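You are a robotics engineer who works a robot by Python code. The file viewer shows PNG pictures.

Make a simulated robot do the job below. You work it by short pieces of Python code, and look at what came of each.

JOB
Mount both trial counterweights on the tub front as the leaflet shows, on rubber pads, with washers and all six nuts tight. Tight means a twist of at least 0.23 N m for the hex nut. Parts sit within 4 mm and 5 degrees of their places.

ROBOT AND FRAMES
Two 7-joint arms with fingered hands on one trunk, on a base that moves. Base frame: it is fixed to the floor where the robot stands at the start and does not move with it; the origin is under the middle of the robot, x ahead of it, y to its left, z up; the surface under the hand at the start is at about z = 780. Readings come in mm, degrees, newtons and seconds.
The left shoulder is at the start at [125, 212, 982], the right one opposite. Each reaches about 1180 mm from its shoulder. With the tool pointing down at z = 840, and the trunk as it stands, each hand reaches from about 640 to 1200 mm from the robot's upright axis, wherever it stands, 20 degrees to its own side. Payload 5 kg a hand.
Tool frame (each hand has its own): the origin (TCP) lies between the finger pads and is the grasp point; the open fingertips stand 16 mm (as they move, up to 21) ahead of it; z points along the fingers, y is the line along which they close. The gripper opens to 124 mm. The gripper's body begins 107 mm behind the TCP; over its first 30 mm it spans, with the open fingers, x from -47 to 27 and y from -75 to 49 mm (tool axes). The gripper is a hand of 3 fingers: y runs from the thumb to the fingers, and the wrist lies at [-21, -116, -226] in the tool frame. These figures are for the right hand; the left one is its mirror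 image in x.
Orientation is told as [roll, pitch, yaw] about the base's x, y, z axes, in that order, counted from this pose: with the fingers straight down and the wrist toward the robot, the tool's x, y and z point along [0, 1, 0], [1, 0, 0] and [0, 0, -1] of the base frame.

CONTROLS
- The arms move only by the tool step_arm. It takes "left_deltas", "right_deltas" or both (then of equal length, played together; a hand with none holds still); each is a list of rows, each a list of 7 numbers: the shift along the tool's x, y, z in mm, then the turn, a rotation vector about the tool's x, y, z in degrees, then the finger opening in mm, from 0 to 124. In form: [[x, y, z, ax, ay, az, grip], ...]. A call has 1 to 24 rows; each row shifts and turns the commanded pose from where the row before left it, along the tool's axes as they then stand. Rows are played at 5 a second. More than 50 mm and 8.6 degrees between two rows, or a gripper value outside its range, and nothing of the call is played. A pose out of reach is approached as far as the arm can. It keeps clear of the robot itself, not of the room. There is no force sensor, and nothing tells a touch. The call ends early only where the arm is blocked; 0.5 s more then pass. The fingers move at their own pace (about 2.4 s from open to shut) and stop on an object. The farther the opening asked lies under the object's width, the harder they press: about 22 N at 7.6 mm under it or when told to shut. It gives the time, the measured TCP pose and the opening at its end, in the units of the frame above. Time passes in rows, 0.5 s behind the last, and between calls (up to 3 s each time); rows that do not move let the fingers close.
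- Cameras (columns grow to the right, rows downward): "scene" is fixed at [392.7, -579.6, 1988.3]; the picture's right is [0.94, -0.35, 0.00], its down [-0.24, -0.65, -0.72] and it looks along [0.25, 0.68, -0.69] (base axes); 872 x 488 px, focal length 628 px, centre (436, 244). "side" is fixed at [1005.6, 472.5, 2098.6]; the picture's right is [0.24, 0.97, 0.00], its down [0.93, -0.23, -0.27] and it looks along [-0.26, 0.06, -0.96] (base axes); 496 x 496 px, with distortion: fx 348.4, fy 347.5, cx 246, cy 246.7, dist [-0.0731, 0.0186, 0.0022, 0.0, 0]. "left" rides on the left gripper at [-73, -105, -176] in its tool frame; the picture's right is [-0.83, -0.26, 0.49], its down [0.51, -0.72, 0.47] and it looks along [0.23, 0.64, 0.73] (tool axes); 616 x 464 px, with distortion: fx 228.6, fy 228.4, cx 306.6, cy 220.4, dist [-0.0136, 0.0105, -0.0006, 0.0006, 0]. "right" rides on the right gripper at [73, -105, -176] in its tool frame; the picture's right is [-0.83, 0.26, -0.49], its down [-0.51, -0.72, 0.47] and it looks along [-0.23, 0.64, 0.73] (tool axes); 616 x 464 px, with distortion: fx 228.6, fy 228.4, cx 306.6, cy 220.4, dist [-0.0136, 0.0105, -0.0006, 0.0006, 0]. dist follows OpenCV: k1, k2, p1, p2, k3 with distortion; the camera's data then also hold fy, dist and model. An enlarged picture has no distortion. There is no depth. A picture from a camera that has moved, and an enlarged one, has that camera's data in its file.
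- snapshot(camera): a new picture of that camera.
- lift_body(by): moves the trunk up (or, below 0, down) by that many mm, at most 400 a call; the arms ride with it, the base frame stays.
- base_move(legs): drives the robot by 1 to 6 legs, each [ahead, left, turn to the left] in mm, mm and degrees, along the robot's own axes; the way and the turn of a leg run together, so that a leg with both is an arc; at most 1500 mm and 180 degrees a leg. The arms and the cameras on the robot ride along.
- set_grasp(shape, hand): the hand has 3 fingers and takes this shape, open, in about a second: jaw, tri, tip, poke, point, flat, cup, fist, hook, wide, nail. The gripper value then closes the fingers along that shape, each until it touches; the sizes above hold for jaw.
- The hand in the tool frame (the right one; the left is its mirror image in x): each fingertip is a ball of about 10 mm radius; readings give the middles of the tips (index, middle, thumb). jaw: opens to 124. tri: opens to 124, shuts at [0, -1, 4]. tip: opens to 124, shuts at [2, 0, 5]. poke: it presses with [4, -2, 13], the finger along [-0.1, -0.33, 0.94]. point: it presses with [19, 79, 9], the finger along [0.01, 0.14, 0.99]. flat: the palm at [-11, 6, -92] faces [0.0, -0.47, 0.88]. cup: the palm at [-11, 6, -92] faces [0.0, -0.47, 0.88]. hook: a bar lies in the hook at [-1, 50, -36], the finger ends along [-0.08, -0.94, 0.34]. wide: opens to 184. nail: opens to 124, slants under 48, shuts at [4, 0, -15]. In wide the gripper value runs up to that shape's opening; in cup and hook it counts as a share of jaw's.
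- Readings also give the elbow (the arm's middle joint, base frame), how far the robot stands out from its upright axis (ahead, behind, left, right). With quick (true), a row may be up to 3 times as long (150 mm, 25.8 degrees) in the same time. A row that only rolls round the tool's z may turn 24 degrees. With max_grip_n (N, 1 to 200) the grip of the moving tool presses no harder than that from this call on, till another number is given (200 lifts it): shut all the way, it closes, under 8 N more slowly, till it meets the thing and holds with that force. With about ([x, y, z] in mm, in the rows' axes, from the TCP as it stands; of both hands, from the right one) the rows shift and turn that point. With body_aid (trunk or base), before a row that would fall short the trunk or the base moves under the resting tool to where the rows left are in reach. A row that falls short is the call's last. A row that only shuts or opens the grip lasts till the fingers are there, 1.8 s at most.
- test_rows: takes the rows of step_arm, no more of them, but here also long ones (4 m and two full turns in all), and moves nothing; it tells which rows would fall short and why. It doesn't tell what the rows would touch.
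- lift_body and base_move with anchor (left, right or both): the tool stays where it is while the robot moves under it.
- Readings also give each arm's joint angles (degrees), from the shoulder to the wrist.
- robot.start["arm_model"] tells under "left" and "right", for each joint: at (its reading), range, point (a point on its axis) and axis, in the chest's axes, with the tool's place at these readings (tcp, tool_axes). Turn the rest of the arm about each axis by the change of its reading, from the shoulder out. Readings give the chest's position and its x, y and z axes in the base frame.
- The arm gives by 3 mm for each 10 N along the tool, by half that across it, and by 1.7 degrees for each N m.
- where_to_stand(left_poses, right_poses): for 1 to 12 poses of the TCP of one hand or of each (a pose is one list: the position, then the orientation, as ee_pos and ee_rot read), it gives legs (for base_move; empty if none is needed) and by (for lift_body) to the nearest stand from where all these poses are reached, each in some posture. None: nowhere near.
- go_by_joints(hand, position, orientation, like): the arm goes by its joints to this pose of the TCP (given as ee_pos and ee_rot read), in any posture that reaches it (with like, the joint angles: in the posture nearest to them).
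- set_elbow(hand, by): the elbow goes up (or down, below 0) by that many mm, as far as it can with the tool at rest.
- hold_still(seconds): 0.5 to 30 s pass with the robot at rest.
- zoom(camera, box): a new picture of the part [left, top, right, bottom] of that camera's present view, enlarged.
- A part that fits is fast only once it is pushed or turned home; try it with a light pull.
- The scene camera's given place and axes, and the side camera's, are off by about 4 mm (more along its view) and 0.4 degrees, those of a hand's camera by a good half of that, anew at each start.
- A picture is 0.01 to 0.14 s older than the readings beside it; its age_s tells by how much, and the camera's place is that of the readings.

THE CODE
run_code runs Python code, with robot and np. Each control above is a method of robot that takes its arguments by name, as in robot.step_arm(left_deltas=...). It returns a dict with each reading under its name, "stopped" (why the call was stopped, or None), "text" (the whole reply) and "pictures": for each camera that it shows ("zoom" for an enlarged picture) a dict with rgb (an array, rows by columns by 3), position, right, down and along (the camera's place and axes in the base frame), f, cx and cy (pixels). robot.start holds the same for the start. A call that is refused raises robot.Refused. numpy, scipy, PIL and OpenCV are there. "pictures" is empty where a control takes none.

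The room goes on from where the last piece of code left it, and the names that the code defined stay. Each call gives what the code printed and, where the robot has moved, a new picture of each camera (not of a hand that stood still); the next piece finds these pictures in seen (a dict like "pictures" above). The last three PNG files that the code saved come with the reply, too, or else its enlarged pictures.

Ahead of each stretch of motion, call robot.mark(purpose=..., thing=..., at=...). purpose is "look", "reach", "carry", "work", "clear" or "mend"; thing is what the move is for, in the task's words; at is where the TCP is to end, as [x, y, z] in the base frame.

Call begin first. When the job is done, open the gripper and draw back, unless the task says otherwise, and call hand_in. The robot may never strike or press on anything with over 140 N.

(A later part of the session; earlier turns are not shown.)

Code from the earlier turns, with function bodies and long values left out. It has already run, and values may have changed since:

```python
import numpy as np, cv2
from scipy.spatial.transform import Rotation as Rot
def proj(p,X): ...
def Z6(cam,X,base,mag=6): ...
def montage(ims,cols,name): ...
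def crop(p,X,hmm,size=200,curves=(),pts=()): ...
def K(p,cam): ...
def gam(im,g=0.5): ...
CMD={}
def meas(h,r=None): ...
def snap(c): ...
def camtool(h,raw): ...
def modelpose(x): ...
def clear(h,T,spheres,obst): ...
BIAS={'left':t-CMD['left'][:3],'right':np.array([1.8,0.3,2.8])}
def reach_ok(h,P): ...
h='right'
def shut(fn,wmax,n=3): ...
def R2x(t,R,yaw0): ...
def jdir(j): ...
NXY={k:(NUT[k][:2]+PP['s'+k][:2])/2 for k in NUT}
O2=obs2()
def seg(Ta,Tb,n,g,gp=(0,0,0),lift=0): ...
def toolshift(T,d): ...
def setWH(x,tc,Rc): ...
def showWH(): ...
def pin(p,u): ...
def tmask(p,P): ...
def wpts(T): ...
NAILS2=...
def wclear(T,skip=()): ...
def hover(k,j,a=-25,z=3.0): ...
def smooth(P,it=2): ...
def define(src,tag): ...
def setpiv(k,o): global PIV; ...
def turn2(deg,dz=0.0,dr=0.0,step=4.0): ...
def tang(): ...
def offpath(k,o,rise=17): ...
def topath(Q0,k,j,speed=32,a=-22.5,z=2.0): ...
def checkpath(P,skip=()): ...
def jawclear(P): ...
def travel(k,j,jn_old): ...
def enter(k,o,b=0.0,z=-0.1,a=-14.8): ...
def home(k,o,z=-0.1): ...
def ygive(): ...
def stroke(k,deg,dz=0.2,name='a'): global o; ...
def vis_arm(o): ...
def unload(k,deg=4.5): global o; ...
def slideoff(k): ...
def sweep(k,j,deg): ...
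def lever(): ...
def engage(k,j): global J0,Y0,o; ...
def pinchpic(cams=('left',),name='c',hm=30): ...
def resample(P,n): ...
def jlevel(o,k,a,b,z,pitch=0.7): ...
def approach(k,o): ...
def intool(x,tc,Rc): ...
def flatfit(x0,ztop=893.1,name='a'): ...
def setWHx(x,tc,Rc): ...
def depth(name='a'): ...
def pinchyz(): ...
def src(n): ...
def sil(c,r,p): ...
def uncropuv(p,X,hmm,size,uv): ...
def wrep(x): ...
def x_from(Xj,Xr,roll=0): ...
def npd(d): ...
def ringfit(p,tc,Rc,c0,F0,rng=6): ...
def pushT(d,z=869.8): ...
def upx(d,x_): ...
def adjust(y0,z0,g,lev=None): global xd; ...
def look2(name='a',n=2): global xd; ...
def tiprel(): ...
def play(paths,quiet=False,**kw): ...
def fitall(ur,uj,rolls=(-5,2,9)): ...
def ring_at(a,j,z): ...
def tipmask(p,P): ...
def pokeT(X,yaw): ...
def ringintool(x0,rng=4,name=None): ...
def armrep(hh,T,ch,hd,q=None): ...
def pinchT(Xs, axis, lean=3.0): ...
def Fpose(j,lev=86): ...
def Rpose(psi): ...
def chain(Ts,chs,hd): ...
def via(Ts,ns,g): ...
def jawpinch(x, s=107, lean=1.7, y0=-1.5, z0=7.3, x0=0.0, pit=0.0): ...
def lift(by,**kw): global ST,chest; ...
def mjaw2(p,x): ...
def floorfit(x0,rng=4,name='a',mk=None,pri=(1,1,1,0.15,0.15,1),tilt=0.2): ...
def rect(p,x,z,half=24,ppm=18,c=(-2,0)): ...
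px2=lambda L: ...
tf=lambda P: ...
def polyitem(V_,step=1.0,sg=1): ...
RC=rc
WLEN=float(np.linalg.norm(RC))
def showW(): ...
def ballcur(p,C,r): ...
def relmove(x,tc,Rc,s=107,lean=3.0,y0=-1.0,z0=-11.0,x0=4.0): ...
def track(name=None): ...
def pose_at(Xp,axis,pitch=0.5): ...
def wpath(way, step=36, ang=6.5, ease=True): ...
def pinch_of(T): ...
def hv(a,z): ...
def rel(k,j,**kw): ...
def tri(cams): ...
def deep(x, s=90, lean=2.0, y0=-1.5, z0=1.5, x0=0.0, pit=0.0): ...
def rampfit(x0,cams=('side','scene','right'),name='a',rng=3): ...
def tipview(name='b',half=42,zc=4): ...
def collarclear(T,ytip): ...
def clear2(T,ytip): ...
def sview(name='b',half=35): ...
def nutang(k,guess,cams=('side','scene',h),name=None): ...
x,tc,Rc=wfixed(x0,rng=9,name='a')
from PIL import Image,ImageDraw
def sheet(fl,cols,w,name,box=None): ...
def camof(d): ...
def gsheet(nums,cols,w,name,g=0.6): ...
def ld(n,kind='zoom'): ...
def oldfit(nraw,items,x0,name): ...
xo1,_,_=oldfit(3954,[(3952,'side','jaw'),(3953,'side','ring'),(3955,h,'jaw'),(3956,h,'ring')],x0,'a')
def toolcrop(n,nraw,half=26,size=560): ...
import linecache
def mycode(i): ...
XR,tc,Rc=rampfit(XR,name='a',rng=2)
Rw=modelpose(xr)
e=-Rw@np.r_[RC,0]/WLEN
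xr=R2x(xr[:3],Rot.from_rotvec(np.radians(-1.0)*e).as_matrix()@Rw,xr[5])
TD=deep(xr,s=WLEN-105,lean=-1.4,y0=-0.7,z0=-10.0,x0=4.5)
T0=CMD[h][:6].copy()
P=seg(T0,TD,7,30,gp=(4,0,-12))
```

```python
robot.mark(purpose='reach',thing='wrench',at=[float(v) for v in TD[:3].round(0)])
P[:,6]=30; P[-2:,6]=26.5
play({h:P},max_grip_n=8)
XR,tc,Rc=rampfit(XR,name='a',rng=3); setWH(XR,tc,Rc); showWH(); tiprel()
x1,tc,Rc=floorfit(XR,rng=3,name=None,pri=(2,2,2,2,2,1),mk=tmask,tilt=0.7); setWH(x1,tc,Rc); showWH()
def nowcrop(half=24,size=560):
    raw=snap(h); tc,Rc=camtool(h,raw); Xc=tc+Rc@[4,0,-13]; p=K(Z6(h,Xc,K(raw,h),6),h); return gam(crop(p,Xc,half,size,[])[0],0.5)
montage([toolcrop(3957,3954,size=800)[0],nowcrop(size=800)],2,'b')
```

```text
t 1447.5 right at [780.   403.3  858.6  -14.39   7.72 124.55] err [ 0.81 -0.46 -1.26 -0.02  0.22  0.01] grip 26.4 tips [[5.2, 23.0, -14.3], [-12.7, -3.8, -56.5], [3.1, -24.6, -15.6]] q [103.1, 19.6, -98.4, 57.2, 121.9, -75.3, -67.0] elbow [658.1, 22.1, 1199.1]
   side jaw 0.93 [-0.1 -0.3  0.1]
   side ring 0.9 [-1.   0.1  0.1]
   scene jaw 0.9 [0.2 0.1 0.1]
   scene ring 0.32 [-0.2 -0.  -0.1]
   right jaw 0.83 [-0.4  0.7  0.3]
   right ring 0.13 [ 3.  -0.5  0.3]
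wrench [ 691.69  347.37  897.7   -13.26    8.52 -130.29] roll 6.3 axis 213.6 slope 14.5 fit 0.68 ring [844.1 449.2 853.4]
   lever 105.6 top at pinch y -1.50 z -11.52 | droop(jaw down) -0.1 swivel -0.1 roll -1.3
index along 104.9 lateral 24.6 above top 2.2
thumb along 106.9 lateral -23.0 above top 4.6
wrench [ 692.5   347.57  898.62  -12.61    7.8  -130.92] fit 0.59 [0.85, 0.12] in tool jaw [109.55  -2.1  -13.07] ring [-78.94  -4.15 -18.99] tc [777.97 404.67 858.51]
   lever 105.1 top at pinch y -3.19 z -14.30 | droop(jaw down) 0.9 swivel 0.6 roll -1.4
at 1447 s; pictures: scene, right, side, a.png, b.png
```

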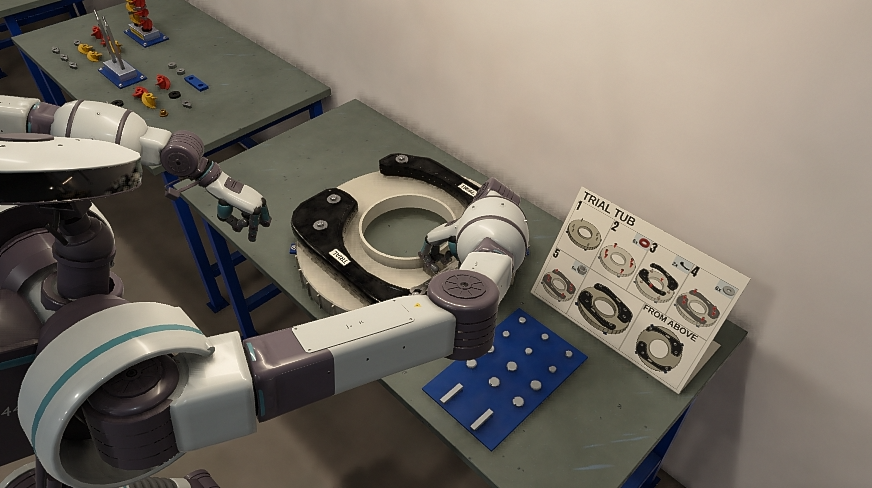

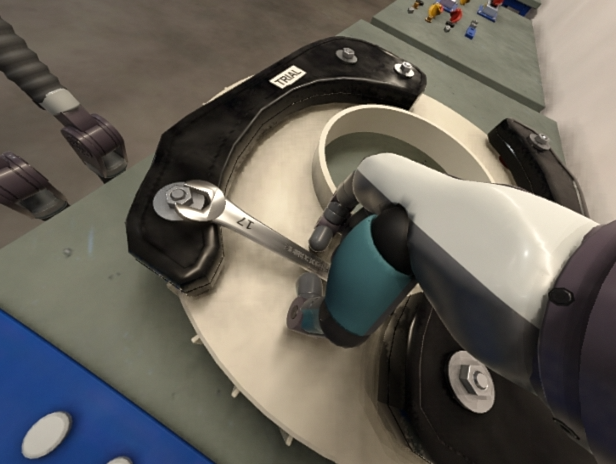

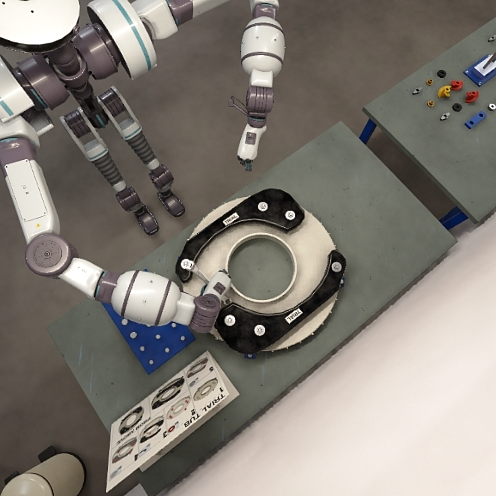

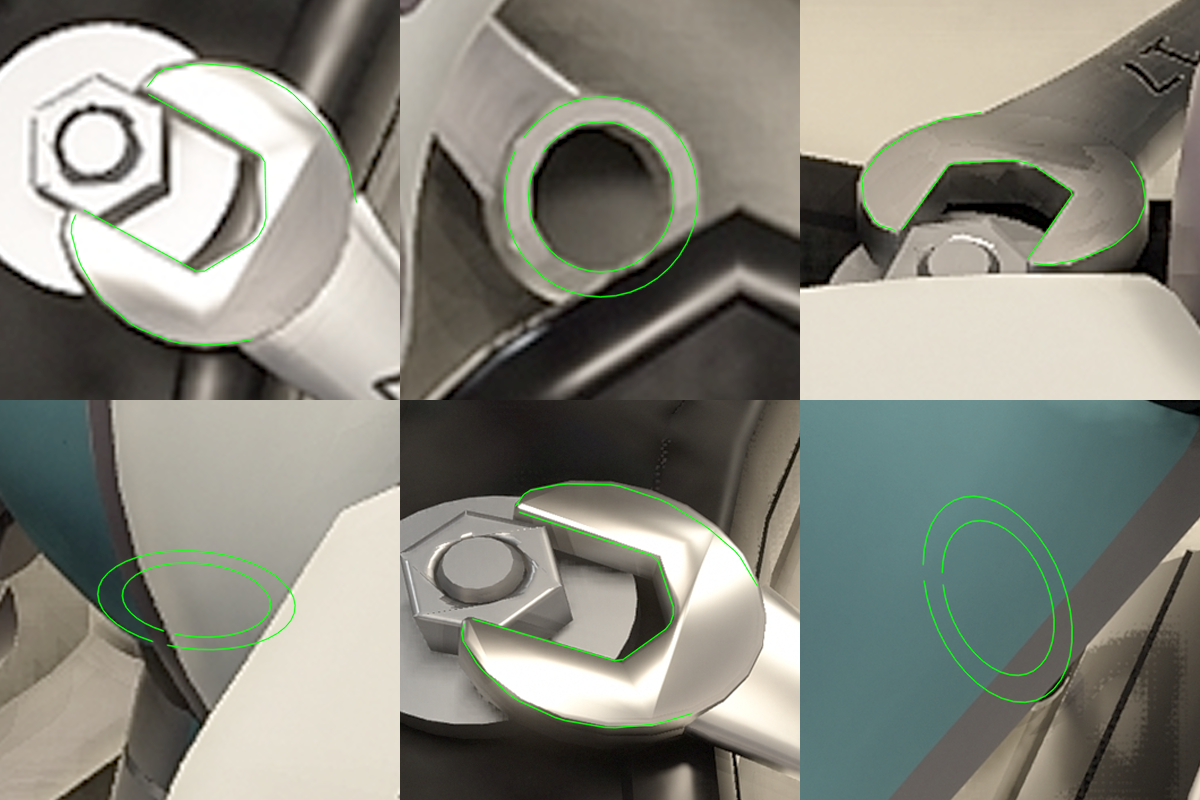

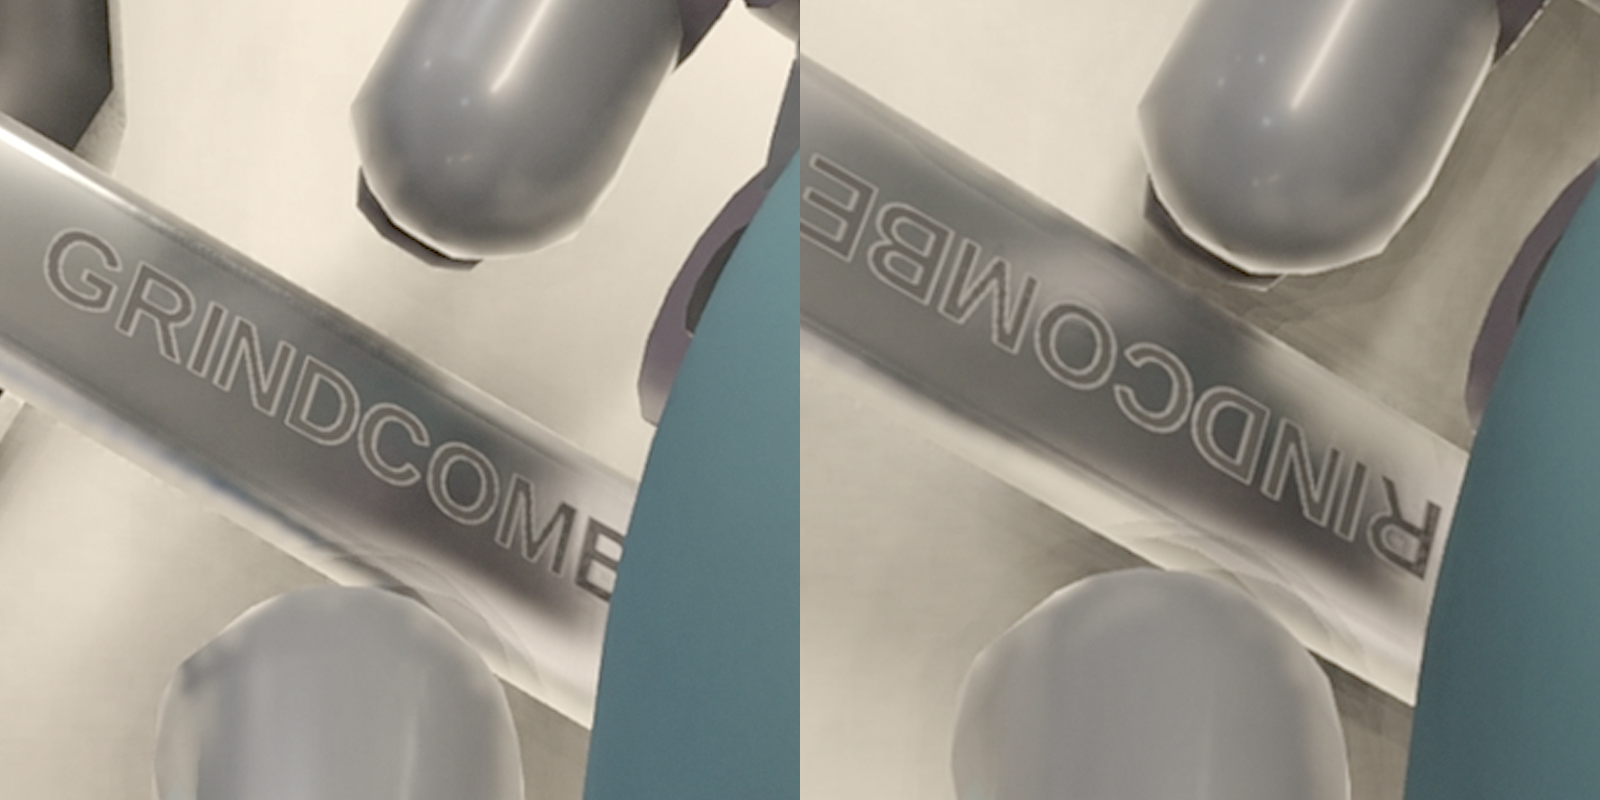

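```python
from scipy.ndimage import gaussian_filter, map_coordinates
from scipy.optimize import minimize
def rectify(p,t,R,s0=82,s1=122,l=9,st=0.08,dz=-0.4):
    e=np.r_[RC,0]/WLEN; n=np.array([-e[1],e[0],0]); S_,L_2=np.meshgrid(np.arange(s0,s1,st),np.arange(-l,l,st))
    P=(S_[...,None]*e+L_2[...,None]*n+[0,0,dz])@R.T+t; u=proj(p,P.reshape(-1,3)); g=np.log(p['rgb'].astype(float).mean(2)+8)
    return map_coordinates(g,[u[:,1]-0.5,u[:,0]-0.5],order=1,mode='nearest').reshape(S_.shape)
def hp(a): return gaussian_filter(a,1.0)-gaussian_filter(a,5)
def show8(a): return np.repeat(np.clip((a-np.percentile(a,1))/(np.percentile(a,99)-np.percentile(a,1))*255,0,255).astype(np.uint8)[...,None],3,2)
pg=K(ld(3957),h); Ag=rectify(pg,xo1[:3],modelpose(xo1))
raw=snap(h); tc,Rc=camtool(h,raw); pn=K(Z6(h,tc+Rc@[4,0,-13],K(raw,h),6),h); An=rectify(pn,XR[:3],modelpose(XR))
Image.fromarray(np.vstack([np.hstack([show8(Ag),show8(hp(Ag))]),np.hstack([show8(An),show8(hp(An))])])).resize((1700,765),Image.LANCZOS).save('a.png')
Xc=tc+Rc@[4,0,-13]
montage([gam(crop(K(Z6(c,Xc,K(snap(c),c),6),c),Xc,38,800,[])[0],0.55) for c in ('scene','left')],2,'b')
```

```text
at 1447 s; pictures: a.png, b.png
```

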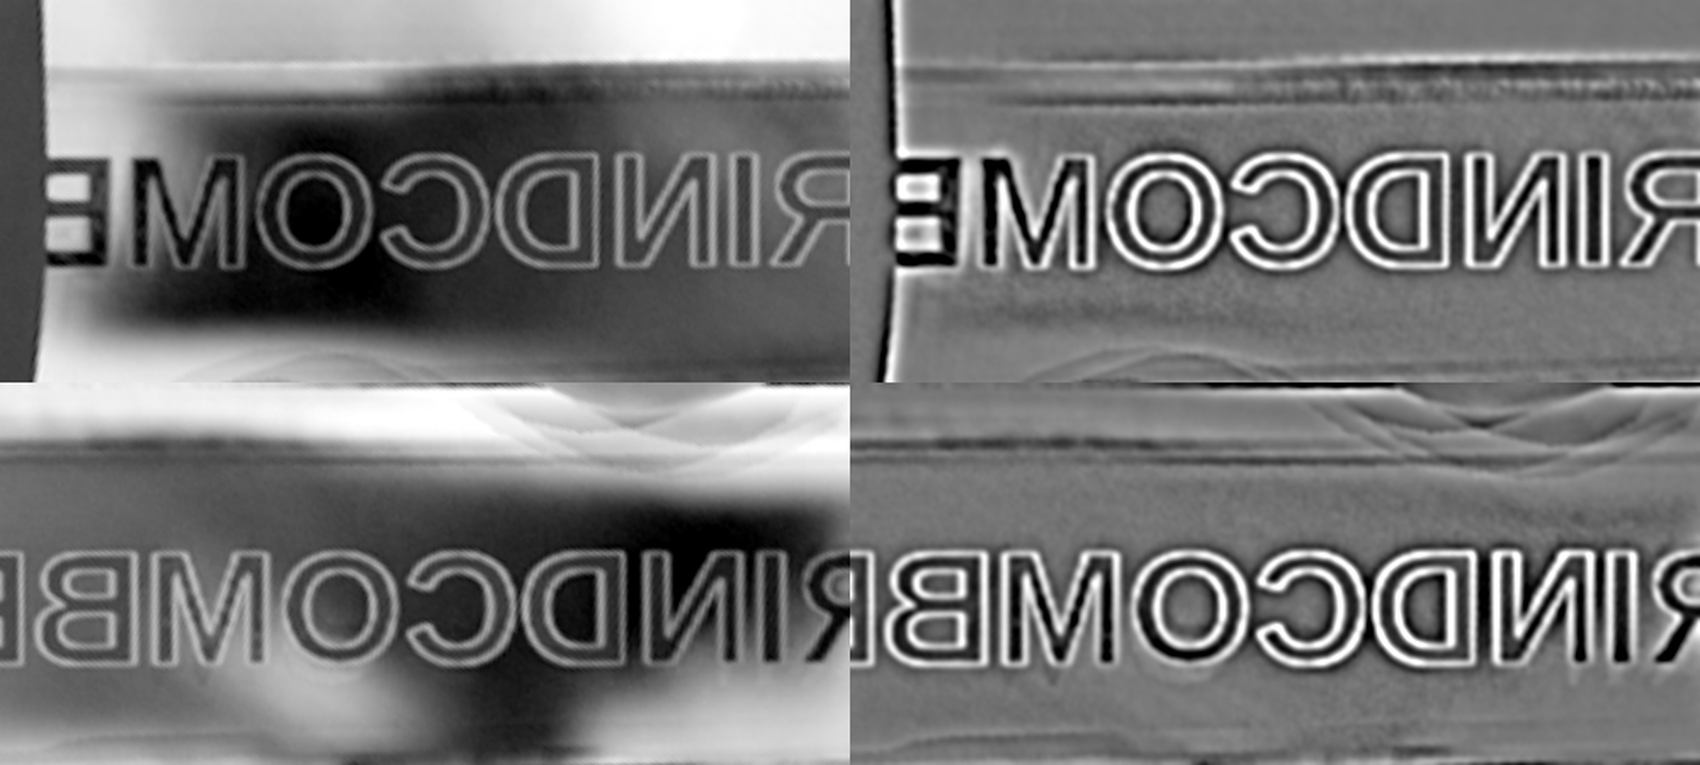

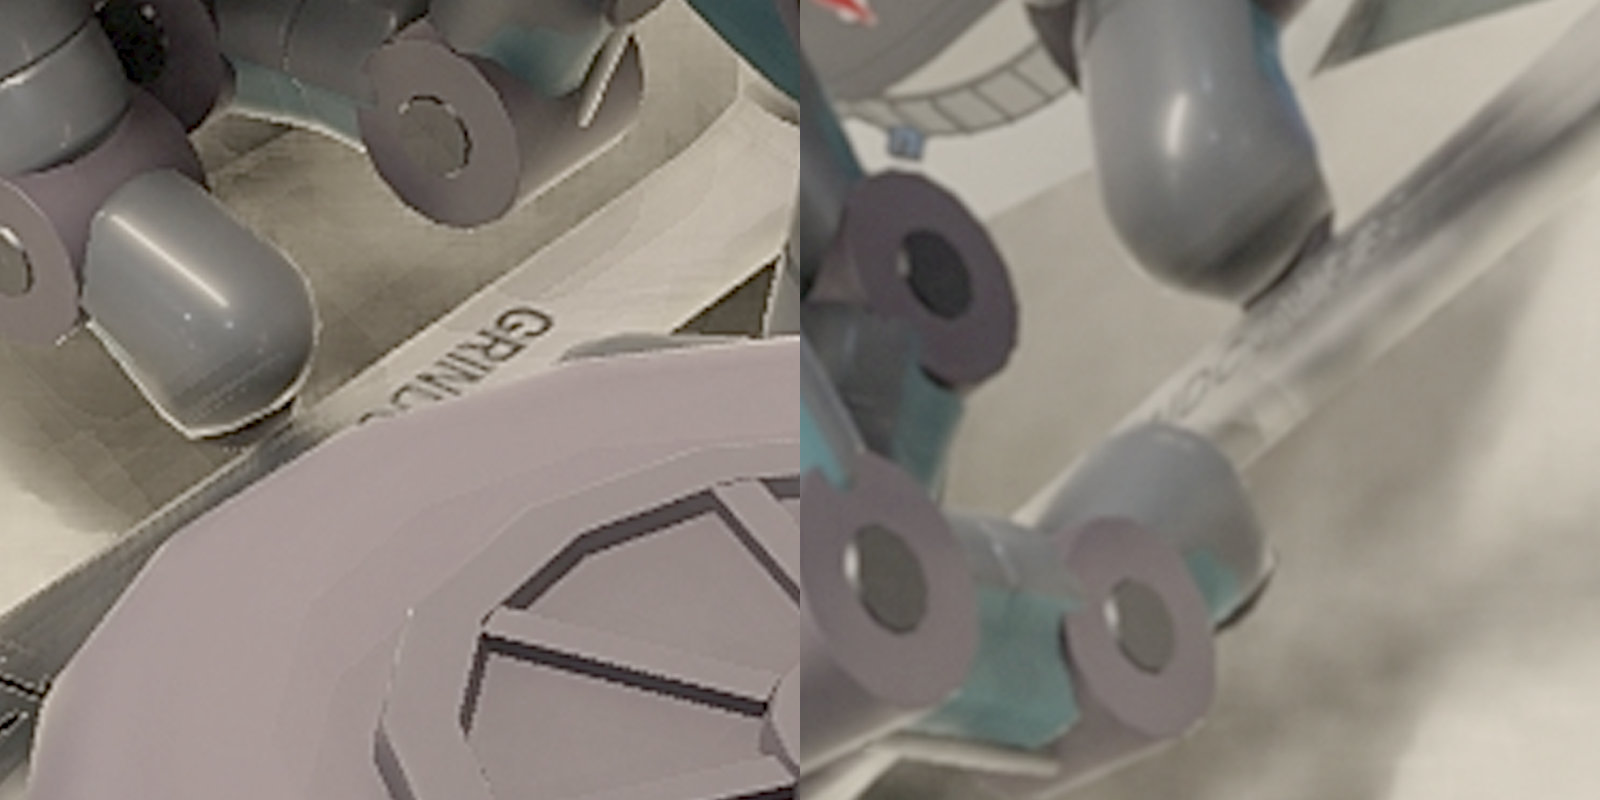

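```python
def textfit(p,tc,Rc,t,R,quiet=False):
    # move the wrench (tool y, z, and along) till its lettering matches the good grip's picture; returns lettering centre in the tool frame
    ref=hp(rectify(pg,xo1[:3],modelpose(xo1),s0=90,s1=119,l=4.6))[:, :]
    def sc(v):
        Rn=Rot.from_rotvec(Rc@np.radians([v[3],0,v[4]])).as_matrix(); c=t+R@np.r_[RC*104/WLEN,0]
        tt=c+Rn@(t-c)+Rc@v[:3]; a=hp(rectify(p,tt,Rn@R,s0=90,s1=119,l=4.6)); a=np.clip(a,-0.05,0.1); b=np.clip(ref,-0.05,0.1)
        m=slice(25,None); return -np.corrcoef(a[m].ravel(),b[m].ravel())[0,1]
    best=min(([dx,dy,0,0,0] for dx in np.arange(-2.4,2.5,0.4) for dy in np.arange(-2,2.1,0.4)),key=lambda v:sc(np.array(v,float)))
    so=minimize(sc,np.array(best,float),method='Powell',options=dict(xtol=0.01,ftol=1e-5)); v=so.x
    c=Rc.T@(t+R@np.r_[RC*104/WLEN,0]+R@np.r_[-RC[1]/WLEN*0.94,RC[0]/WLEN*0.94,-0.4]-tc)+v[:3]
    print('match %.2f'%-so.fun,'shift',v.round(2),'lettering centre in tool',c.round(2)); return c,v
rg_=ld(3954,'right'); tg_,Rg_=camtool(h,rg_)
textfit(pg,tg_,Rg_,xo1[:3],modelpose(xo1))
rg_=ld(3964,'right'); tg_,Rg_=camtool(h,rg_)
textfit(pn,tc,Rc,XR[:3],modelpose(XR))
```

```text
match 1.00 shift [-0. -0.  0.  0.  0.] lettering centre in tool [ 3.51 -0.72 -9.06]
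match 0.91 shift [-0.9   0.2  -0.83  0.11 -0.2 ] lettering centre in tool [  5.18  -0.37 -12.37]
at 1447 s; pictures: none, as the robot has not moved
```

```python
T0=CMD[h][:6].copy(); T1=toolshift(T0,[0,0.9,-3.0])
play({h:np.array([np.r_[T0,26.5],np.r_[T1,26.5],np.r_[T1,26.5]])})
def textnow(x):
    raw=snap(h); tc,Rc=camtool(h,raw); pn=K(Z6(h,tc+Rc@[4,0,-13],K(raw,h),6),h); return textfit(pn,tc,Rc,x[:3],modelpose(x))
XR,tc,Rc=rampfit(XR,name=None,rng=2); setWH(XR,tc,Rc); showWH(); textnow(XR)
montage([toolcrop(3957,3954,size=800)[0],nowcrop(size=800)],2,'b')
```

```text
t 1448.1 right at [778.3  405.2  862.3  -14.39   7.72 124.55] err [-0.76 -0.03 -0.32 -0.02  0.22  0.01] grip 25.6 tips [[5.2, 23.0, -14.3], [-12.7, -3.8, -56.5], [3.1, -24.6, -15.6]] q [103.2, 19.5, -98.2, 57.2, 121.9, -75.4, -66.9] elbow [658.0, 17.9, 1202.3]
   side jaw 0.93 [ 0.5 -0.2 -0.1]
   side ring 0.89 [-0.8 -0.1  0.1]
   scene jaw 0.85 [-0.1 -0.3 -0.3]
   scene ring 0.32 [-1.7  1.1  0.3]
   right jaw 0.85 [ 0.7  0.3 -0.5]
   right ring 0.07 [2.  1.1 1.1]
wrench [ 691.87  347.22  897.59  -13.48    8.31 -130.2 ] roll 6.5 axis 213.7 slope 14.5 fit 0.65 ring [844.3 449.2 853.4]
   lever 106.3 top at pinch y -1.35 z -7.90 | droop(jaw down) -0.1 swivel -0.2 roll -1.1
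match 0.92 shift [-1.41 -0.33 -0.73 -0.02 -0.04] lettering centre in tool [ 5.42 -0.76 -8.65]
at 1448 s; pictures: scene, side, b.png
```

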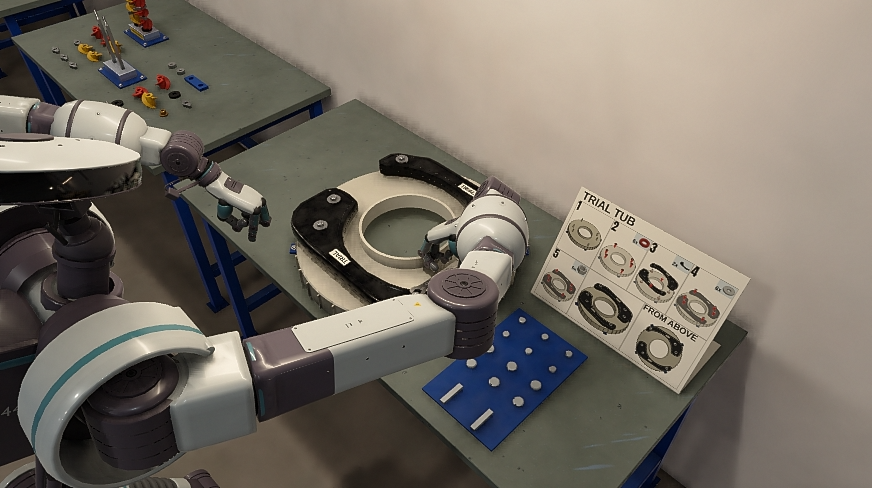

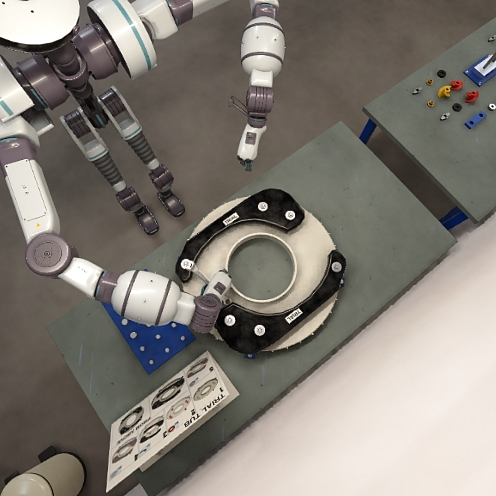

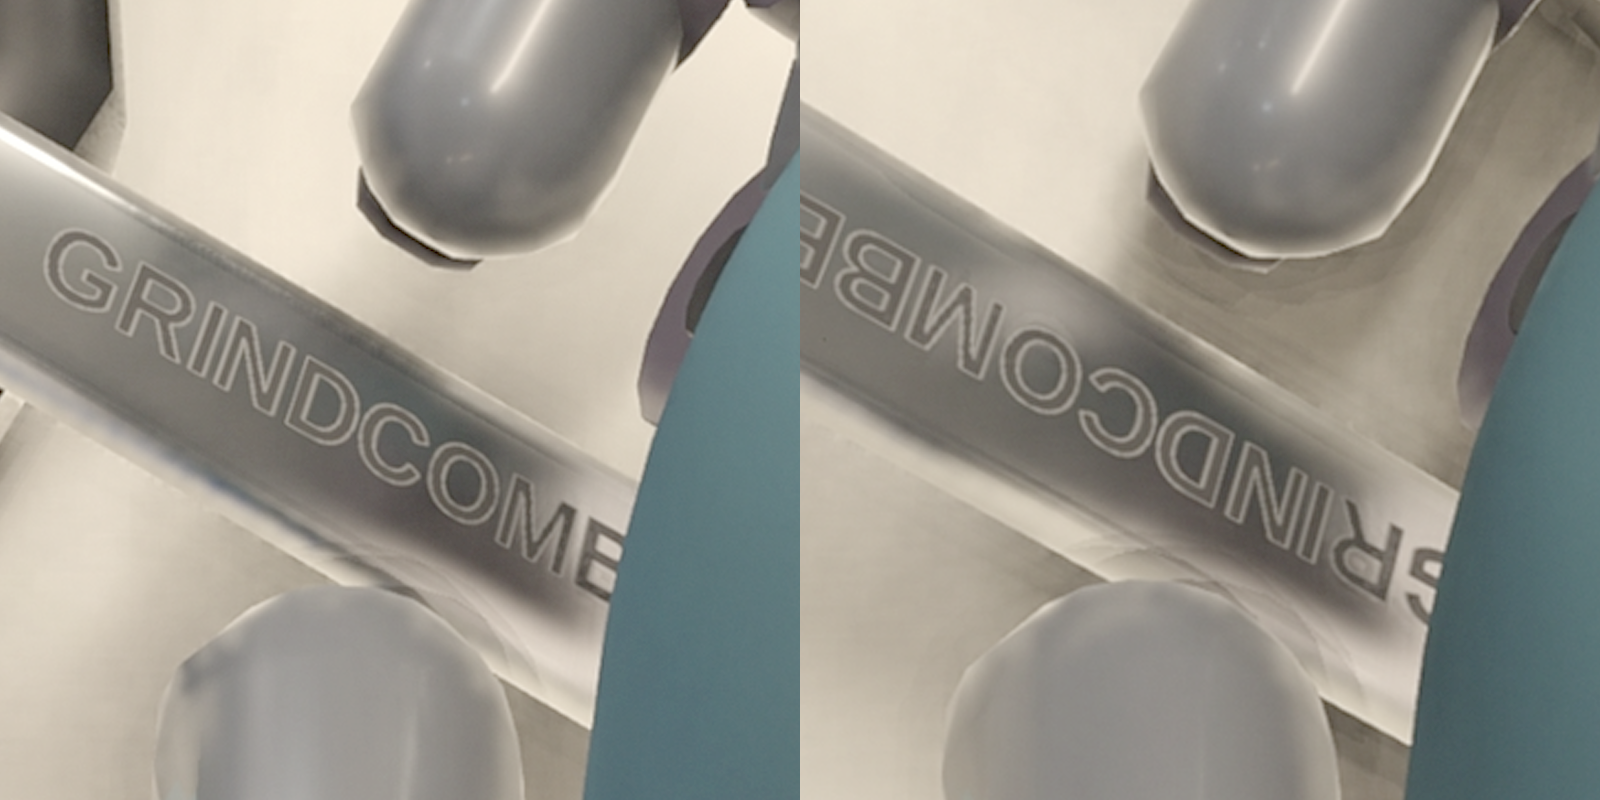

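```python
T0=CMD[h][:6].copy(); T1=toolshift(T0,[0,0.4,0.6])
play({h:np.array([np.r_[T0,26.5],np.r_[T1,26.5]])})
textnow(XR)
w=shut(8,20)
print(meas(h)[:3]-CMD[h][:3])
montage([toolcrop(3967,3964,size=800)[0],nowcrop(size=800)],2,'b')
```

```text
t 1448.4 right at [778.4  405.2  862.2  -14.39   7.72 124.55] err [-0.36 -0.2   0.21 -0.02  0.22  0.01] grip 25.6 tips [[5.2, 23.0, -14.3], [-12.7, -3.8, -56.5], [3.1, -24.6, -15.6]] q [103.2, 19.5, -98.2, 57.1, 121.9, -75.4, -66.9] elbow [656.0, 20.2, 1198.8]
match 0.92 shift [-1.28 -0.27 -0.48  0.02 -0.01] lettering centre in tool [ 5.69 -0.55 -8.58]
width 3.4 [[7.3, 5.5, -17.9], [-12.0, -3.8, -62.1], [3.2, -12.0, -18.0]]
[0.24 0.2  0.11]
at 1450 s; pictures: scene, right, side, b.png
```

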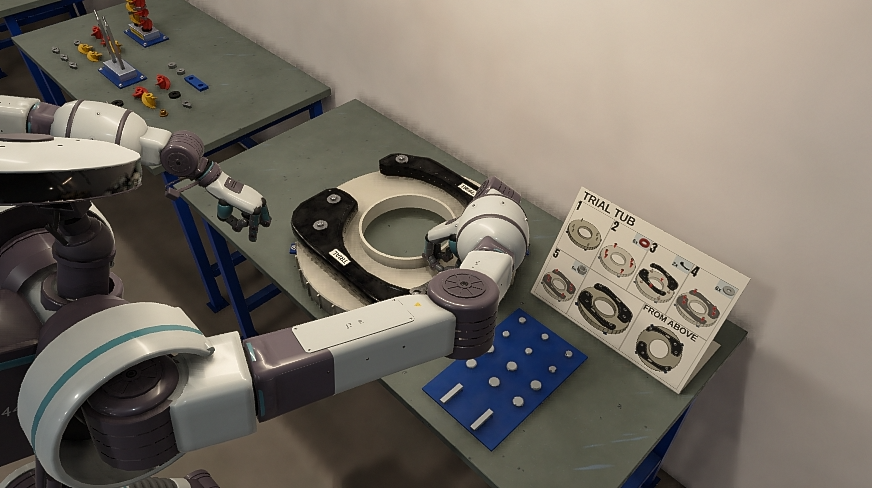

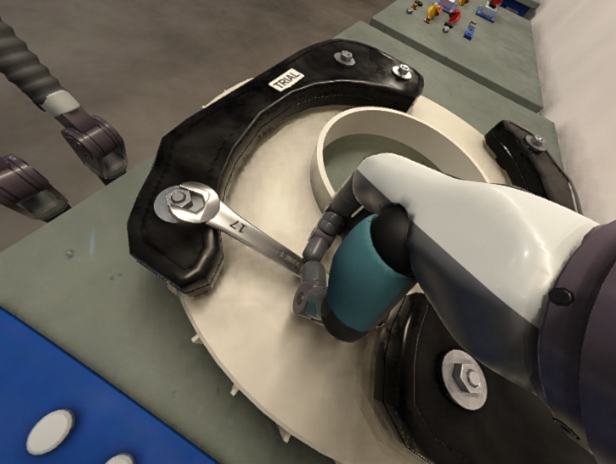

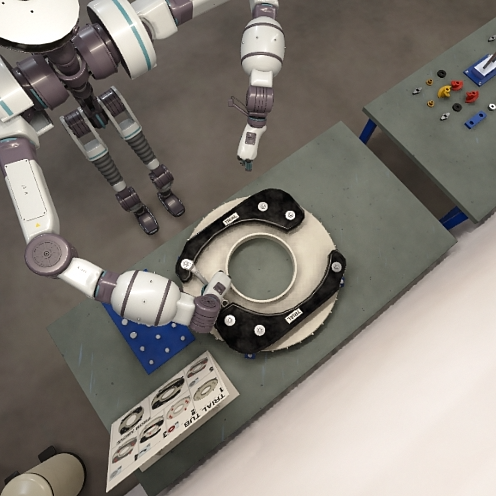

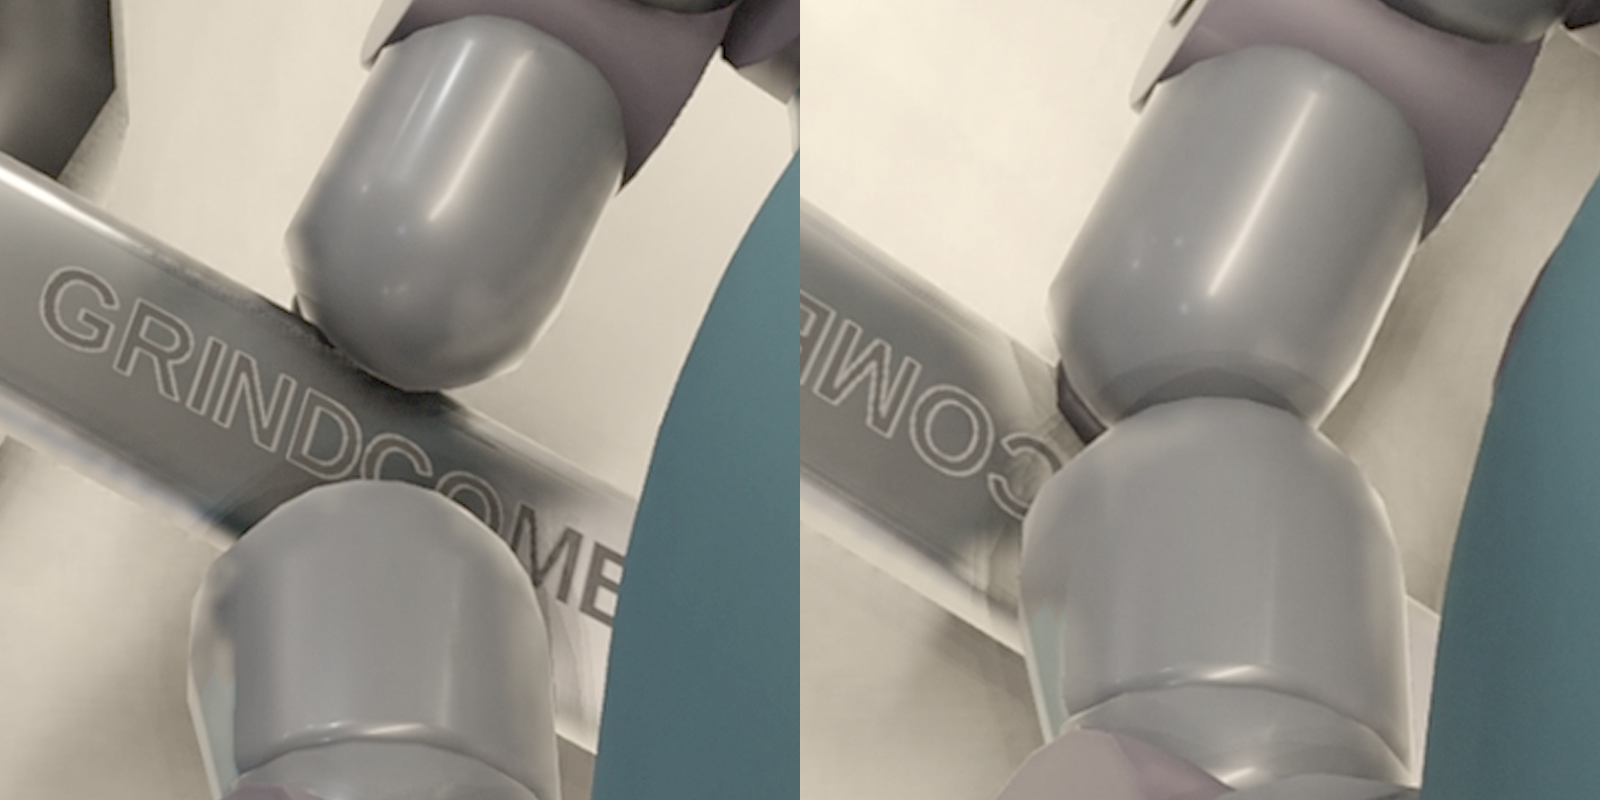

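```python
robot.mark(purpose='mend',thing='wrench',at=[float(v) for v in CMD[h][:3].round(0)])
T0=CMD[h][:6].copy()
play({h:np.array([np.r_[T0,0],np.r_[toolshift(T0,[0,-1,-4]),4],np.r_[toolshift(T0,[0,-3,-5]),28],np.r_[toolshift(T0,[0,-4,-5]),28],np.r_[toolshift(T0,[0,-4,-5]),28]])},max_grip_n=6)
x0=XR.copy(); x0[5]-=3
XR,tc,Rc=rampfit(x0,name=None,rng=9); XR,tc,Rc=rampfit(XR,name='a',rng=2); setWH(XR,tc,Rc); showWH(); textnow(XR)
r_=XR[:3]-np.r_[NXY['F'],899.3]; print('a %.2f b %.2f z %.2f'%(r_@jdir(XR[5]),r_@jdir(XR[5]+90),r_[2]))
```

```text
t 1451.5 right at [781.4  402.7  867.5  -14.39   7.72 124.55] err [-0.3  -0.71  0.18 -0.02  0.22  0.01] grip 27.0 tips [[5.3, 23.5, -13.7], [-12.9, -3.6, -56.8], [2.4, -24.1, -16.0]] q [103.4, 19.8, -97.9, 57.3, 121.8, -75.9, -66.7] elbow [659.0, 21.0, 1206.0]
   side jaw 0.82 [-4.4 -4.1  1.6]
   side ring 0.91 [-1.4 -4.2  0.3]
   scene jaw 0.78 [-1.  -1.1 -1.2]
   scene ring 0.31 [-0.5  7.2  6.3]
   right jaw 0.83 [-1.7 -3.9  0.6]
   right ring 0.18 [ 7.7 -1.6  0.7]
wrench [ 689.9   343.9   898.29  -11.71   10.12 -133.58] roll 4.9 axis 210.5 slope 14.7 fit 0.58 ring [847.6 437.1 853.3]
   side jaw 0.8 [-1.1 -1.3  0.4]
   side ring 0.92 [-0.3 -0.5  0.1]
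   scene jaw 0.75 [0.2 0.6 0.5]
   scene ring 0.17 [2.4 0.5 1.4]
   right jaw 0.86 [ 0.2 -0.8 -0.2]
   right ring 0.06 [ 1.  -0.7 -0.2]
wrench [ 689.74  343.84  898.04  -10.8    10.61 -133.72] roll 3.9 axis 210.5 slope 14.6 fit 0.57 ring [847.5 437.  853.3]
   lever 108.7 top at pinch y -4.34 z -1.47 | droop(jaw down) -0.6 swivel 2.9 roll -4.6
match 0.82 shift [-0.64 -0.88 -0.07  2.14  0.1 ] lettering centre in tool [ 8.55 -4.05 -1.67]
a -11.11 b -0.19 z -1.26
at 1451 s; pictures: scene, right, side, a.png
```

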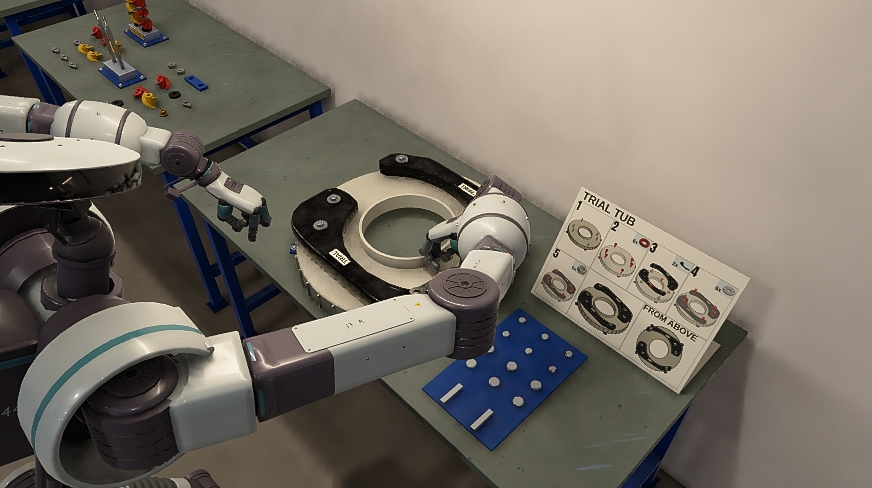

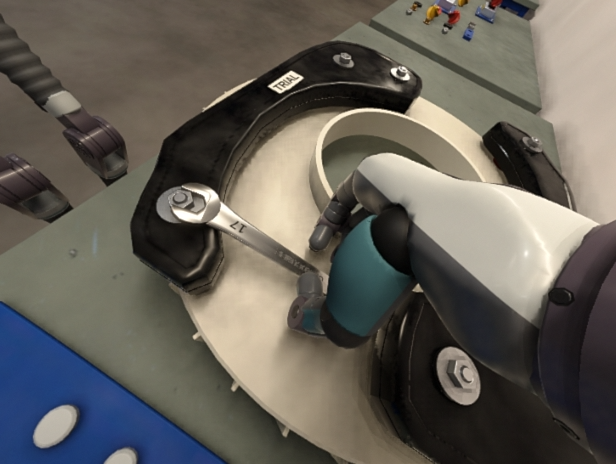

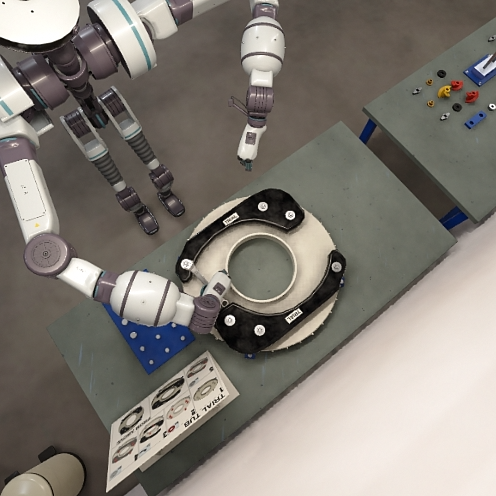

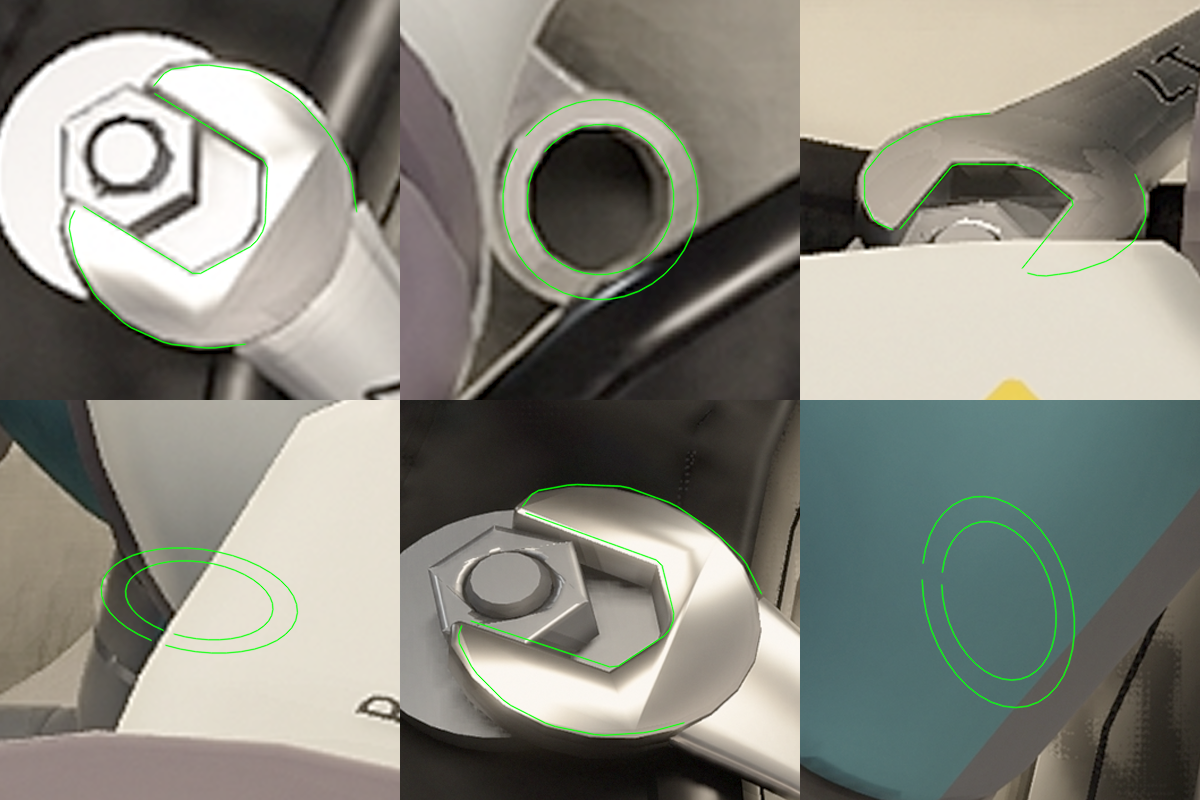

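```python
xr=XR.copy(); Rw=modelpose(xr); e=-Rw@np.r_[RC,0]/WLEN
xr=R2x(xr[:3],Rot.from_rotvec(np.radians(0.5)*e).as_matrix()@Rw,xr[5])
TD=deep(xr,s=WLEN-106,lean=6.0,y0=-2.4,z0=-9.0,x0=4.5); print(TD.round(1),(TD-CMD[h][:6]).round(1))
T0=CMD[h][:6].copy(); P=seg(T0,TD,4,28,gp=(4,0,-12)); P=np.vstack([P,P[-1]]); reach_ok(h,P)
print([round(float(clear(h,np.r_[Q[:3]+BIAS[h],Q[3:6]],[(a,b+np.sign(b)*8,c,r) for a,b,c,r in NAILS2],O2)[0]),1) for Q in P])
robot.mark(purpose='reach',thing='wrench',at=[float(v) for v in TD[:3].round(0)])
play({h:P},max_grip_n=6)
XR,tc,Rc=rampfit(XR,name='a',rng=2); setWH(XR,tc,Rc); showWH(); c_,v_=textnow(XR)
montage([toolcrop(3957,3954,size=800)[0],nowcrop(size=800)],2,'b')
```

```text
[779.2 398.9 861.   -6.   13.4 120.3] [-2.5 -4.5 -6.3  8.4  5.9 -4.3]
[17.9, 18.6, 20.0, 21.5, 22.6, 22.6]
t 1452.7 right at [780.1  398.7  859.9   -5.88  13.36 120.52] err [ 0.93 -0.24 -1.07  0.13 -0.08  0.23] grip 26.9 tips [[5.6, 24.3, -13.8], [-12.9, -3.6, -56.8], [3.2, -23.5, -17.1]] q [99.6, 23.7, -93.7, 58.6, 126.7, -72.2, -68.6] elbow [657.8, -16.7, 1179.7]
   side jaw 0.79 [-1.1 -1.3  0.4]
   side ring 0.93 [ 0.1 -0.4  0. ]
   scene jaw 0.92 [0.1 0.3 0.3]
   scene ring 0.31 [-2.4 -0.5 -1.4]
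   right jaw 0.79 [ 0.7 -0.7 -0.8]
   right ring 0.06 [ 1.9 -0.8 -0.3]
wrench [ 689.39  343.83  897.05   -8.31   11.78 -134.09] roll 1.2 axis 210.5 slope 14.4 fit 0.61 ring [847.4 436.9 853.2]
   lever 106.4 top at pinch y -1.54 z -10.57 | droop(jaw down) 0.1 swivel 0.1 roll 3.0
match 0.88 shift [-0.85 -0.01  1.28  4.65  0.09] lettering centre in tool [ 6.09 -0.6  -9.24]
at 1453 s; pictures: scene, right, side, a.png, b.png
```

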